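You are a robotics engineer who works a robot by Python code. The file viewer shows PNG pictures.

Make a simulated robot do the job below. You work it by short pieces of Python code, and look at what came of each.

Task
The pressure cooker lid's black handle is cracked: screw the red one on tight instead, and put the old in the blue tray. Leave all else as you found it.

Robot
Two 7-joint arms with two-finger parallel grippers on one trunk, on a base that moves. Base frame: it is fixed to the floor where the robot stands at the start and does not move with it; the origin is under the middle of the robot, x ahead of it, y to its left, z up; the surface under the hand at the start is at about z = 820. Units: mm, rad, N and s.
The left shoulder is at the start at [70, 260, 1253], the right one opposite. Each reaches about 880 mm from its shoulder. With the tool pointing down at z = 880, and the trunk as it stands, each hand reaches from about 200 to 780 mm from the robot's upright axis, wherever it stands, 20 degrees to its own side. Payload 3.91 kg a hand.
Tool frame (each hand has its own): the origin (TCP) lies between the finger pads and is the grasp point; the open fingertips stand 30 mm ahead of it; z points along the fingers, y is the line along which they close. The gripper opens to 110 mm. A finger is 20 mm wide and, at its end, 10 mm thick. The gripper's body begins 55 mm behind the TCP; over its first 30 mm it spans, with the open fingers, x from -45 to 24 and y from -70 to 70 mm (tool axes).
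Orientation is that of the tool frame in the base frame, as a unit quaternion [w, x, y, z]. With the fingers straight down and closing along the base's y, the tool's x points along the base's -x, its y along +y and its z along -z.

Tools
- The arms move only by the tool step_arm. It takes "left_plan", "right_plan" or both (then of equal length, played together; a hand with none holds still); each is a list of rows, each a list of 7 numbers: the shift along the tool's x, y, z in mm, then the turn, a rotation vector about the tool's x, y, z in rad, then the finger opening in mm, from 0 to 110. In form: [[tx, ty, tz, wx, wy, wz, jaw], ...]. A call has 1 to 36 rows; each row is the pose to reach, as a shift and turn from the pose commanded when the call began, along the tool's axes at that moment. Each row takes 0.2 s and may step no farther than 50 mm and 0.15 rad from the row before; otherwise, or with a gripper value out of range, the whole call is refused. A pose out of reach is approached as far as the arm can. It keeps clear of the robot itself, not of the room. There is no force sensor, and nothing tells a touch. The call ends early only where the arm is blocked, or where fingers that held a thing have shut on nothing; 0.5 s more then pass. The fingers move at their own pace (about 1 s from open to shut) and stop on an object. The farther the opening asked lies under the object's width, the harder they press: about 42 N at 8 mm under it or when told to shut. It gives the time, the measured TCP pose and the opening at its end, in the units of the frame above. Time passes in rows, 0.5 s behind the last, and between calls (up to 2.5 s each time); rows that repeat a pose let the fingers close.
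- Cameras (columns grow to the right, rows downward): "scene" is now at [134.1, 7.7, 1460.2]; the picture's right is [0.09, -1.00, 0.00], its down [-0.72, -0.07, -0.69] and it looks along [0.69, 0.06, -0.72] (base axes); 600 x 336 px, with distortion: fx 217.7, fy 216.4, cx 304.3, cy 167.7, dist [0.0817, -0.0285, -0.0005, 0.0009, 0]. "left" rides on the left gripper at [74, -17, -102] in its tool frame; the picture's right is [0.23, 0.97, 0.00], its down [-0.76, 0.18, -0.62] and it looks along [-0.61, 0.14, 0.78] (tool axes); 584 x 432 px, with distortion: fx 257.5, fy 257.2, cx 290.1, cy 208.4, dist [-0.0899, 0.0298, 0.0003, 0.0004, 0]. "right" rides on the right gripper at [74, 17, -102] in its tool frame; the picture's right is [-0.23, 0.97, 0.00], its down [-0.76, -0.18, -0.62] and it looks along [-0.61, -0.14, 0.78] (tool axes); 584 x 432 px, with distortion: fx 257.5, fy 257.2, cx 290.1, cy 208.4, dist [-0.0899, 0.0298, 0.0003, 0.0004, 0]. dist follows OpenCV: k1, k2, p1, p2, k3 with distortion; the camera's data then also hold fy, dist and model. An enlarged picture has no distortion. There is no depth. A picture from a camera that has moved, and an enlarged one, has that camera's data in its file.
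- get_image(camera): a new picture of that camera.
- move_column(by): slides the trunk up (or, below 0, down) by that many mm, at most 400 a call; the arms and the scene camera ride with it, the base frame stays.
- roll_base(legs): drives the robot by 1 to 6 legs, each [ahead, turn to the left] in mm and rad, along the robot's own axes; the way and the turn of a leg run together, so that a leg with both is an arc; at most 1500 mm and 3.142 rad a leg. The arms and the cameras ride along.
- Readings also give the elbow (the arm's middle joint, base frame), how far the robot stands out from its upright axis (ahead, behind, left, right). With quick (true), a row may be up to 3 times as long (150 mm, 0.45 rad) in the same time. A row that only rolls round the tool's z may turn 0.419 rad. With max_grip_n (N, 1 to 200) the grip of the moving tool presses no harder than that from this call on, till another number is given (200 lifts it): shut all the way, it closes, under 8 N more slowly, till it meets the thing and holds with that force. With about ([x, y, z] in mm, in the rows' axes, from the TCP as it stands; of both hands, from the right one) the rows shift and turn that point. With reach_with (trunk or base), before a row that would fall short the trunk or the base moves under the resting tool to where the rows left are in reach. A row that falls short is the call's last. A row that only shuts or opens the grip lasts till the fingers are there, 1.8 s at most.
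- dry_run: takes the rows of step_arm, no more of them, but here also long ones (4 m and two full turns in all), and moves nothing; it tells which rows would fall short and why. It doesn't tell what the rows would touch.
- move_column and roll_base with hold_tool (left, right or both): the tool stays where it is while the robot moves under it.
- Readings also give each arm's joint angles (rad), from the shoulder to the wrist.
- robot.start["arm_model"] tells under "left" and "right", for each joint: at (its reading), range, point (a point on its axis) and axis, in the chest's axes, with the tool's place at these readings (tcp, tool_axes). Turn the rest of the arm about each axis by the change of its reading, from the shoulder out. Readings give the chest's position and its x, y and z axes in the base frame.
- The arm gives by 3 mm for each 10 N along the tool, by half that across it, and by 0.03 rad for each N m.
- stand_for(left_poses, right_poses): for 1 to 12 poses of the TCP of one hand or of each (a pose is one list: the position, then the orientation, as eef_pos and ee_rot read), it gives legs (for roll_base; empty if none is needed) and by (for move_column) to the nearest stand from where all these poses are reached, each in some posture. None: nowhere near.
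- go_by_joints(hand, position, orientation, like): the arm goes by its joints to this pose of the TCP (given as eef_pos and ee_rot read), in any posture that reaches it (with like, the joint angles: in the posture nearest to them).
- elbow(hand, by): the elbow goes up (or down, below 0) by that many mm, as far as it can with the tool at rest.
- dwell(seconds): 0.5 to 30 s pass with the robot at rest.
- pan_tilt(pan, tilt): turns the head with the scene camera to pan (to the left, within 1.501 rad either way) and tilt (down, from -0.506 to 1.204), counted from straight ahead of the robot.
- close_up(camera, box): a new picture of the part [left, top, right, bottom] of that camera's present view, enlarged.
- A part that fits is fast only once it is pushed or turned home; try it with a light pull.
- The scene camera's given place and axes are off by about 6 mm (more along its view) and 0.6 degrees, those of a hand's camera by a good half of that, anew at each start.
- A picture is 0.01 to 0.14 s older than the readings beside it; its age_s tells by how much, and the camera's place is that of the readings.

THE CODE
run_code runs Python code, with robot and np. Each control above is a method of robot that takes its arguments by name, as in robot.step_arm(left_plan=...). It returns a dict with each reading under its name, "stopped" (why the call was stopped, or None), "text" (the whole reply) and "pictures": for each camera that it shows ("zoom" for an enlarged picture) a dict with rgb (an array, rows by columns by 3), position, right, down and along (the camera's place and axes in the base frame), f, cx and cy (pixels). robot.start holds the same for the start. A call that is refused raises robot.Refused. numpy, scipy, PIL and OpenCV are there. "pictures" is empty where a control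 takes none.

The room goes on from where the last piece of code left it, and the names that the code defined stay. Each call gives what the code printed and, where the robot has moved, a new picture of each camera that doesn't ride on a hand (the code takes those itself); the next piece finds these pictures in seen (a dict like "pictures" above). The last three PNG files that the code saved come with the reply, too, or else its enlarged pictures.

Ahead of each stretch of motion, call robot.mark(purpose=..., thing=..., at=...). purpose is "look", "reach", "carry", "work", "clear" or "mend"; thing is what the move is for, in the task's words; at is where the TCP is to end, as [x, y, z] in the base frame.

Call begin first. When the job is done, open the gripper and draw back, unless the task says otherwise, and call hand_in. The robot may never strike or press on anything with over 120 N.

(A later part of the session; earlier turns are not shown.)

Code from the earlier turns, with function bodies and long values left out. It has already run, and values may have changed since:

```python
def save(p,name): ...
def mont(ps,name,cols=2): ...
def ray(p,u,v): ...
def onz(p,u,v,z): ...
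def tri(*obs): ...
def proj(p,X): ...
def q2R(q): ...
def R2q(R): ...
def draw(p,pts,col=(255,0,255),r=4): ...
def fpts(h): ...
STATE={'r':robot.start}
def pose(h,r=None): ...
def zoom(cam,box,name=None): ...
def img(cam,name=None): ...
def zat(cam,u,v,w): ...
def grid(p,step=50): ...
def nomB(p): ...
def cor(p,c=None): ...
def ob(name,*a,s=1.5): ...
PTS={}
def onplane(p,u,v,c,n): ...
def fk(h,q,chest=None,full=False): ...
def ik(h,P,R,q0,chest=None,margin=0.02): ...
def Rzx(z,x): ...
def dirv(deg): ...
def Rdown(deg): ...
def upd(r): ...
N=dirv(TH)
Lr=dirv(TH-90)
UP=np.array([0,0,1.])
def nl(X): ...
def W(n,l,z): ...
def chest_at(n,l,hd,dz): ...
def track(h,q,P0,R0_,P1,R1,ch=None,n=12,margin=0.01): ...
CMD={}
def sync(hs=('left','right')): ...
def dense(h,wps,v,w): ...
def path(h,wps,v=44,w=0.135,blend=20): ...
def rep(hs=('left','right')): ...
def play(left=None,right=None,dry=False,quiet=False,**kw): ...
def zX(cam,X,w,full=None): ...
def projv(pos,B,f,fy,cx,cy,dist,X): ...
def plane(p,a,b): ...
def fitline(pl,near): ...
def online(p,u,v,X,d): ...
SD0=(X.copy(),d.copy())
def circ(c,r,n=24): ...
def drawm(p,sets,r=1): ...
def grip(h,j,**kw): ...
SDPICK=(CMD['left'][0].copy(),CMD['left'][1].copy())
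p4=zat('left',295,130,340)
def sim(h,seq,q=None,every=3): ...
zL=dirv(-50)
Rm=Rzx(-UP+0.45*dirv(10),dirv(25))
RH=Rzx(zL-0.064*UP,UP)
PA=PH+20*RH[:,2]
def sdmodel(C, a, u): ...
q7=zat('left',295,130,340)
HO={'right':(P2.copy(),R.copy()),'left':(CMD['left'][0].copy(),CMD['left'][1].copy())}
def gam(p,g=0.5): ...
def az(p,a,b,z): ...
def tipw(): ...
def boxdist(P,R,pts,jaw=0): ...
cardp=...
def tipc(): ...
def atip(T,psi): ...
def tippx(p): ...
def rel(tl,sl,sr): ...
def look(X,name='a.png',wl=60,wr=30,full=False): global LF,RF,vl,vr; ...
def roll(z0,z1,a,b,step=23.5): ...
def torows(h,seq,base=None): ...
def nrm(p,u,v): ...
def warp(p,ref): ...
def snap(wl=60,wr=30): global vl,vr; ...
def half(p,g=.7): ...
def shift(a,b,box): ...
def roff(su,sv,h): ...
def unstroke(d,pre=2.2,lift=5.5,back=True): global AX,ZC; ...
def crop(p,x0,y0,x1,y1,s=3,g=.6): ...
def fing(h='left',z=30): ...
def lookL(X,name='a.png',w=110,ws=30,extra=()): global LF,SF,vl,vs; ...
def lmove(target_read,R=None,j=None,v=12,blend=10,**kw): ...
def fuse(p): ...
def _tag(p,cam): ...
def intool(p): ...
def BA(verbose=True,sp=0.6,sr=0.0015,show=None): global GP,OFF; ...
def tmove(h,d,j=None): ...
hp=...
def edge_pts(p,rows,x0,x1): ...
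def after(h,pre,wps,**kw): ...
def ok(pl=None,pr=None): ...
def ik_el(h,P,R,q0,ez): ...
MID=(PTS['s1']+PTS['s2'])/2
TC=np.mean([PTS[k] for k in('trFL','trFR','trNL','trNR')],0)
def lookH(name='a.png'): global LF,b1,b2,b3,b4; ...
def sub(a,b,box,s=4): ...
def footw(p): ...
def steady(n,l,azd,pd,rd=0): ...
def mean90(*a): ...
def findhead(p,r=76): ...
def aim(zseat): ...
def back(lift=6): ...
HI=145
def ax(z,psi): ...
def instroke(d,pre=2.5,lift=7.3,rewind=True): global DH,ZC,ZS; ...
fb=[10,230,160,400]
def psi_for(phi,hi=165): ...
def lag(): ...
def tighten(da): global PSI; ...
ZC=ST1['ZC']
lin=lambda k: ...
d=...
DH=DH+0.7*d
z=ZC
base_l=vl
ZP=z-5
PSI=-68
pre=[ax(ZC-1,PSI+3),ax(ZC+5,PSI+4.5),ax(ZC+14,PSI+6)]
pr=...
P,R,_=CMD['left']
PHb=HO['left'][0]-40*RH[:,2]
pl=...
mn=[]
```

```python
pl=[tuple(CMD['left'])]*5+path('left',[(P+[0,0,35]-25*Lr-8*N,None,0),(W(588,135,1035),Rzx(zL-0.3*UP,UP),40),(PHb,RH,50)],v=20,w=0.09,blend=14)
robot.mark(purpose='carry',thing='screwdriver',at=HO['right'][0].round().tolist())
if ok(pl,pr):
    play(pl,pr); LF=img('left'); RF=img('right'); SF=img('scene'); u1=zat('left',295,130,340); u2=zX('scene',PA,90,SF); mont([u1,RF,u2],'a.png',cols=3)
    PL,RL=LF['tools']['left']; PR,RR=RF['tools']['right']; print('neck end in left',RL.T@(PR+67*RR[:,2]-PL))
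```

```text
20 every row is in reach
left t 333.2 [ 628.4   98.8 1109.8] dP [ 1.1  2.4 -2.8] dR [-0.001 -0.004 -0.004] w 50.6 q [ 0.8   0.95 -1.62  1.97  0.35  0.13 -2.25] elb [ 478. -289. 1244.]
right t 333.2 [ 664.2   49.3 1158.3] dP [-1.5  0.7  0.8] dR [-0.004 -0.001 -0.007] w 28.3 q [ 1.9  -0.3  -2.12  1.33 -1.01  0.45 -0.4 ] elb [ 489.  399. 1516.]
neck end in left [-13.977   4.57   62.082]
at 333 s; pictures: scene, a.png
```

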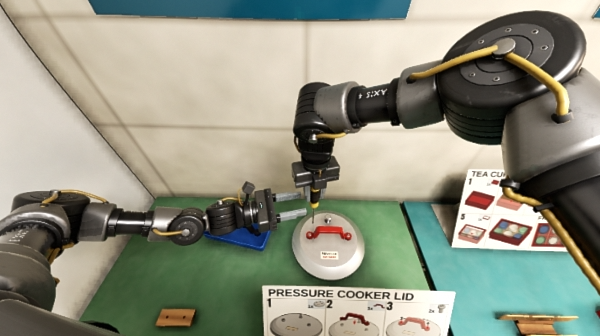

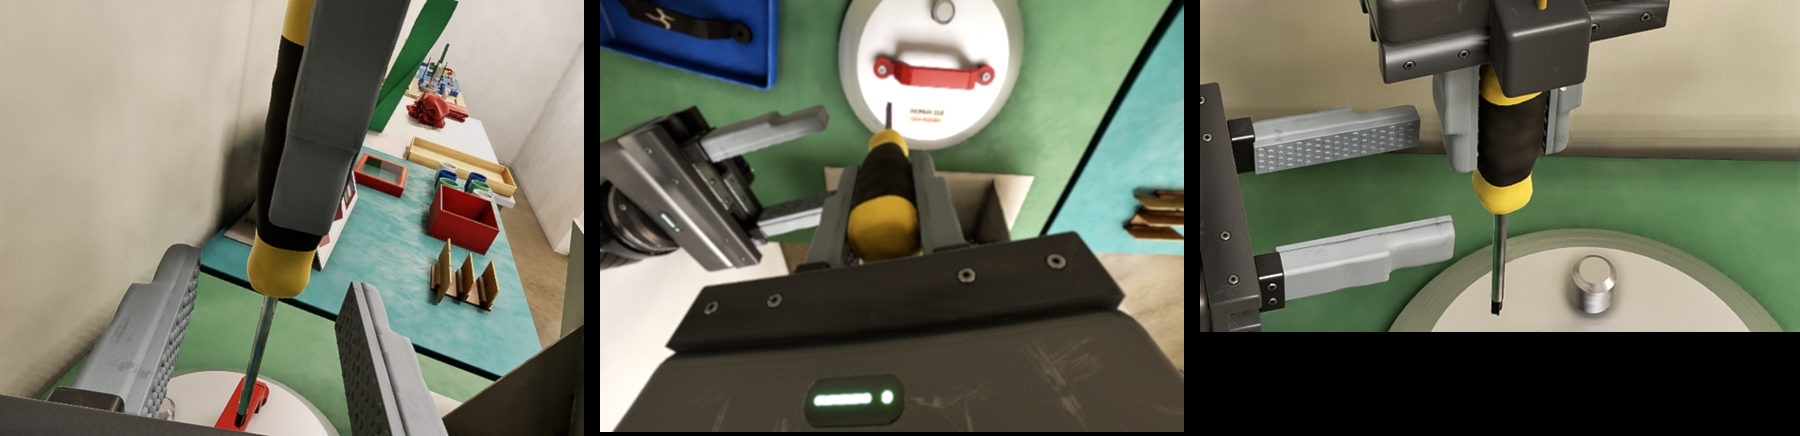

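```python
y=onz(intool(u1),273,300,62); print(y)
robot.mark(purpose='reach',thing='screwdriver',at=HO['left'][0].round().tolist())
play([tmove('left',np.array([1.5,0.8*y[1],41.5])*k) for k in(0.15,0.5,0.85,1)])
u1=zat('left',295,130,340); mont([grid(u1),grid(q7)],'a.png'); PL,RL=u1['tools']['left']; PR,RR=pose('right'); print('neck end in left',RL.T@(PR+67*RR[:,2]-PL))
```

```text
[-23.389   4.704  62.   ]
left t 334.5 [ 650.4   63.1 1111.1] dP [-0.7  0.9 -0.3] dR [-0.002 -0.004 -0.003] w 50.6 q [ 0.83  0.85 -1.63  1.94  0.34  0.06 -2.24] elb [ 498. -261. 1232.]
neck end in left [-18.505  -1.58   20.669]
at 335 s; pictures: scene, a.png
```

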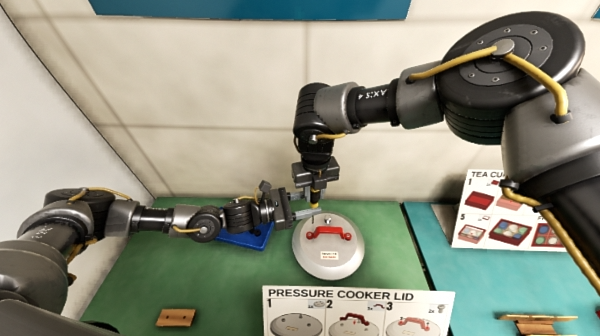

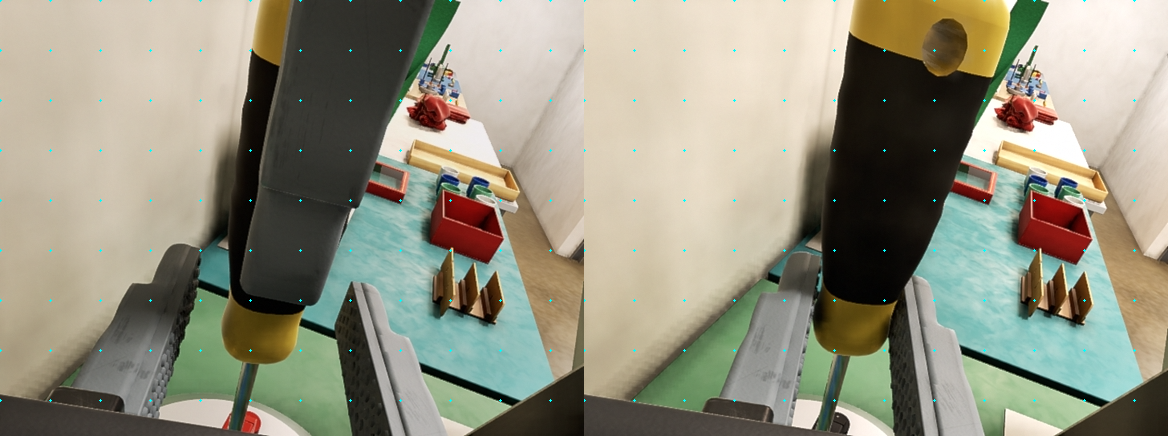

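```python
a=tmove('left',[-3.2,-2.2,0],42); play([a,(a[0],a[1],0)],max_grip_n=200)
if 23<STATE['r']['left_width']<30:
    P,R,_=CMD['right']; PE=W(500,450,1285)
    robot.mark(purpose='clear',thing='screwdriver',at=PE.round().tolist())
    grip('right',60); u1=zat('left',295,130,340); mont([grid(u1),grid(q7)],'a.png')
    pr=path('right',[(P+[0,0,112],None,60),(PE,Rdown(30),70)],v=36,blend=12)
    PD=SDPICK[0]+[0,0,0]
    pl=[tuple(CMD['left'])]*4+path('left',[(W(600,-60,1040),Rm),(PD+[0,0,70],SDPICK[1]),(PD+[0,0,9],None)])
    print([nl(P).round().tolist() for P,_,_ in pr[:6]]); sim('left',pl,every=5); ok(pl,pr)
```

```text
left t 335.5 [ 652.3   64.8 1106.8] dP [-0.3  1.1 -1.4] dR [ 0.001 -0.004 -0.002] w 26.3 q [ 0.82  0.84 -1.63  1.92  0.35  0.07 -2.24] elb [ 498. -256. 1228.]
right t 336.3 [ 662.    50.1 1157.9] dP [-3.7  1.5  0.4] dR [-0.003 -0.003 -0.004] w 59.5 q [ 1.9  -0.31 -2.12  1.33 -1.    0.45 -0.4 ] elb [ 490.  397. 1516.]
[[630.0, 221.0, 1172.0], [630.0, 221.0, 1206.0], [630.0, 221.0, 1242.0], [626.0, 228.0, 1266.0], [611.0, 255.0, 1272.0], [593.0, 286.0, 1274.0]]
0 [ 624.  202. 1108.] [ 0.82  0.84 -1.63  1.93  0.34  0.06 -2.24] 0.0 elb [ 498. -258. 1230.] wr [ 570.   20. 1120.]
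5 [ 622.  180. 1102.] [ 0.81  0.9  -1.63  2.    0.35 -0.07 -2.19] 0.0 elb [ 488. -276. 1237.] wr [ 553.    5. 1129.]
10 [ 612.   73. 1075.] [ 0.82  1.11 -1.64  2.26  0.21 -0.65 -1.8 ] 0.0 elb [ 456. -332. 1282.] wr [ 502.  -44. 1176.]
15 [ 602.  -34. 1047.] [ 1.21  1.13 -1.76  2.31 -0.82 -0.85 -0.56] 0.0 elb [ 489. -329. 1346.] wr [ 513.  -71. 1210.]
20 [ 555.  -94. 1002.] [ 1.2   1.1  -1.83  2.28 -1.1  -0.79  0.23] 0.0 elb [ 493. -323. 1339.] wr [ 499.  -94. 1183.]
25 [ 494. -140.  950.] [ 1.06  1.19 -1.88  2.19 -0.96 -0.68  0.68] 0.0 elb [ 459. -347. 1328.] wr [ 475. -134. 1139.]
30 [ 463. -163.  863.] [ 0.85  1.15 -1.92  1.93 -0.64 -0.57  0.71] 0.0 elb [ 445. -344. 1291.] wr [ 463. -163. 1053.]
31 every row is in reach
at 336 s; pictures: scene, a.png
```

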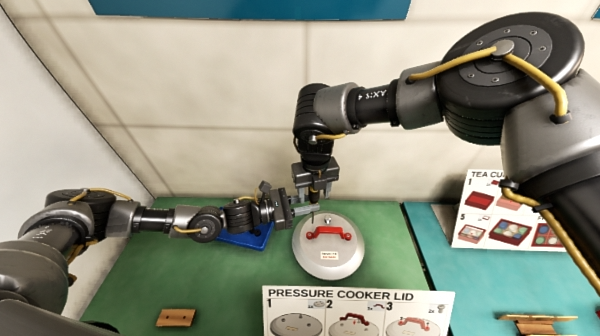

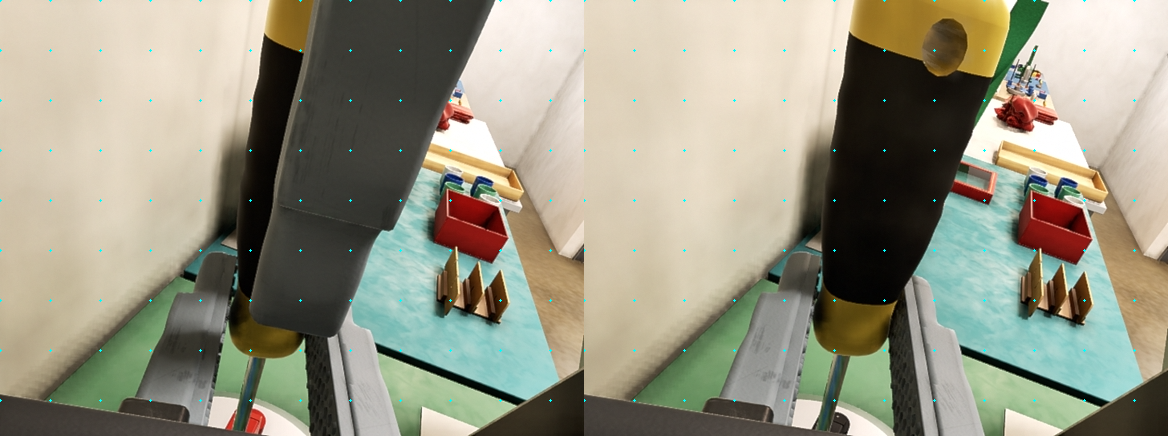

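```python
robot.mark(purpose='carry',thing='screwdriver',at=PD.round().tolist())
play(pl+[(PD+[0,0,4],SDPICK[1],0),(PD+[0,0,1.5],SDPICK[1],0)],pr)
u1=zat('left',295,130,340); mont([grid(u1),grid(p4)],'a.png'); print(u1['tools']['left'][0],p4['tools']['left'][0])
```

```text
left t 343.4 [359.4 333.6 855.1] dP [-0.1 -0.7 -0.4] dR [-0.001 -0.002 -0.004] w 26.2 q [ 0.88  1.13 -1.98  1.91 -0.6  -0.57  0.7 ] elb [ 449. -338. 1290.]
right t 343.4 [ 636.2 -212.5 1284.4] dP [-1.8  0.8 -0.6] dR [0.001 0.002 0.003] w 69.6 q [ 2.22  0.42 -1.99  2.17 -1.13  0.41 -0.2 ] elb [ 384.  654. 1624.]
[359.319 334.093 854.879] [359.835 334.451 852.79 ]
at 343 s; pictures: scene, a.png
```

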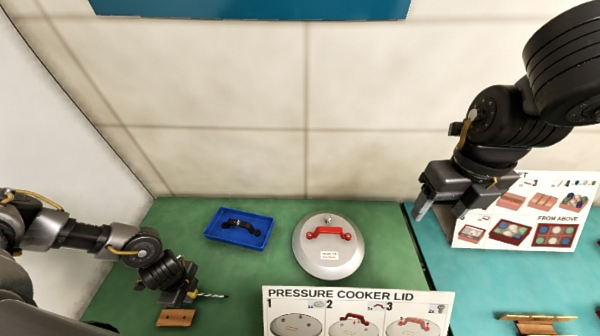

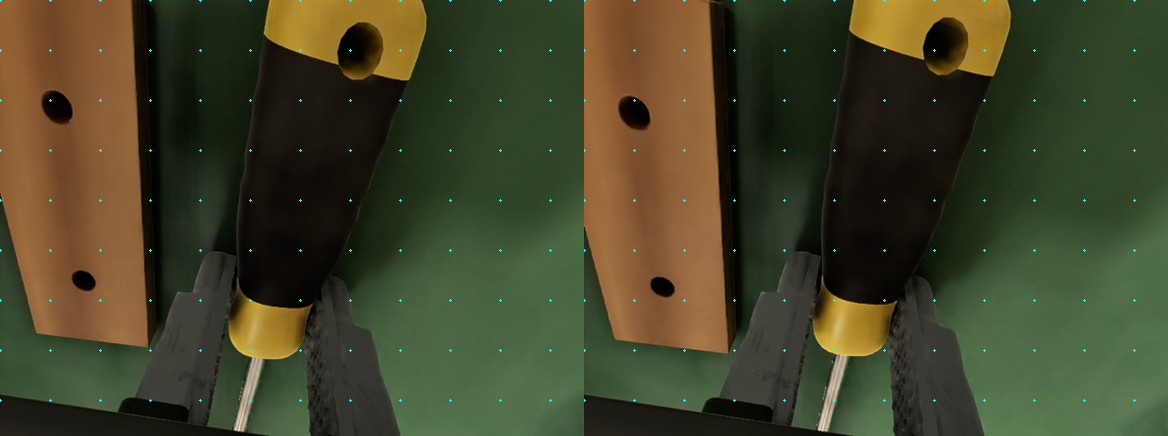

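```python
a=tmove('left',[0,0,2.5]); play([a,a,(a[0],a[1],44)]); u1=zat('left',295,130,340)
P,R,_=CMD['left']; PE=W(530,-90,1040)
robot.mark(purpose='clear',thing='screwdriver',at=PE.round().tolist())
pl=path('left',[(P+[0,0,55],None,44),(PE,None,70)],v=36,blend=14)
if ok(pl): play(pl)
SF=img('scene'); e1=zX('scene',MID,80,SF); e2=zX('scene',TC,90,SF); e3=zX('scene',[335,325,830],100,SF); LF=img('left'); e4=zX('left',MID,120,LF)
mont([e1,e2,drawm(e3,[[SD0[0]+SD0[1]*s for s in(-105,0,103)]+[PTS['h1'],PTS['h2']]]),e4],'a.png')
e5=zX('scene',PTS['s1'],20,SF); e6=zX('scene',PTS['s2'],20,SF); mont([drawm(e5,[[PTS['s1']]]),drawm(e6,[[PTS['s2']]])],'b.png')
```

```text
left t 344.2 [358.9 333.7 852.8] dP [-0.6 -0.6 -0.2] dR [ 0.     0.    -0.001] w 44.3 q [ 0.87  1.13 -1.98  1.9  -0.59 -0.56  0.7 ] elb [ 448. -337. 1286.]
8 every row is in reach
left t 346.4 [ 449.9  292.6 1036.2] dP [-0.3 -1.3 -3.8] dR [ 0.     0.    -0.001] w 68.3 q [ 1.37  1.07 -1.83  2.29 -1.3  -0.36  1.34] elb [ 513. -310. 1370.]
at 346 s; pictures: scene, a.png, b.png
```

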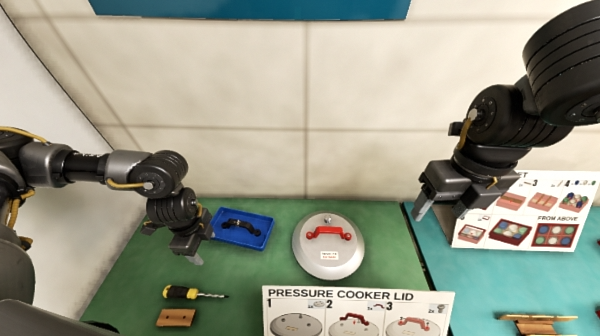

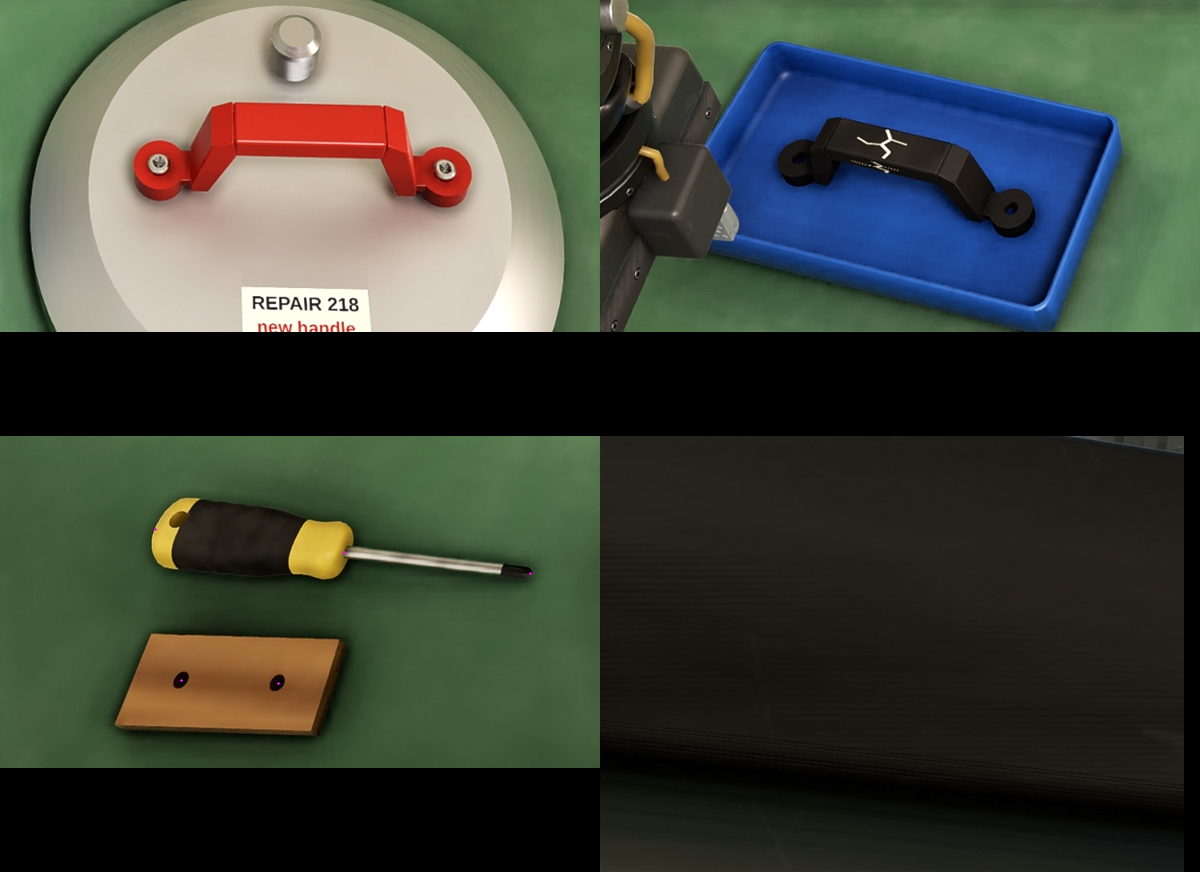

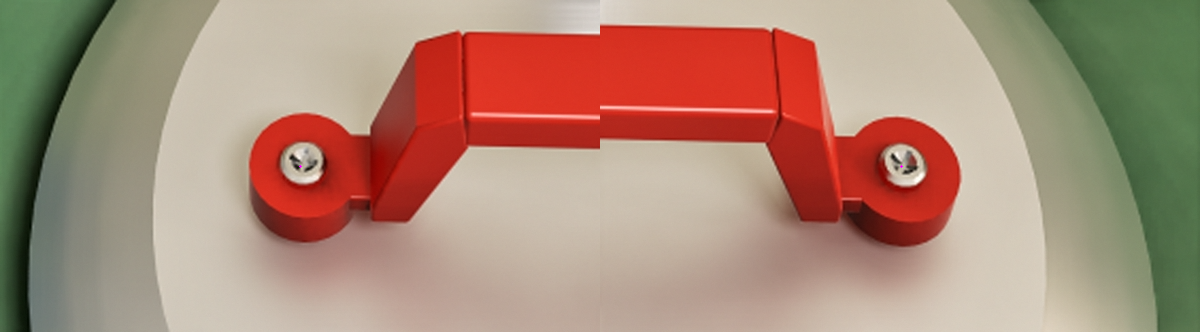

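Request:
hand_in()

```text
Handed in.
```

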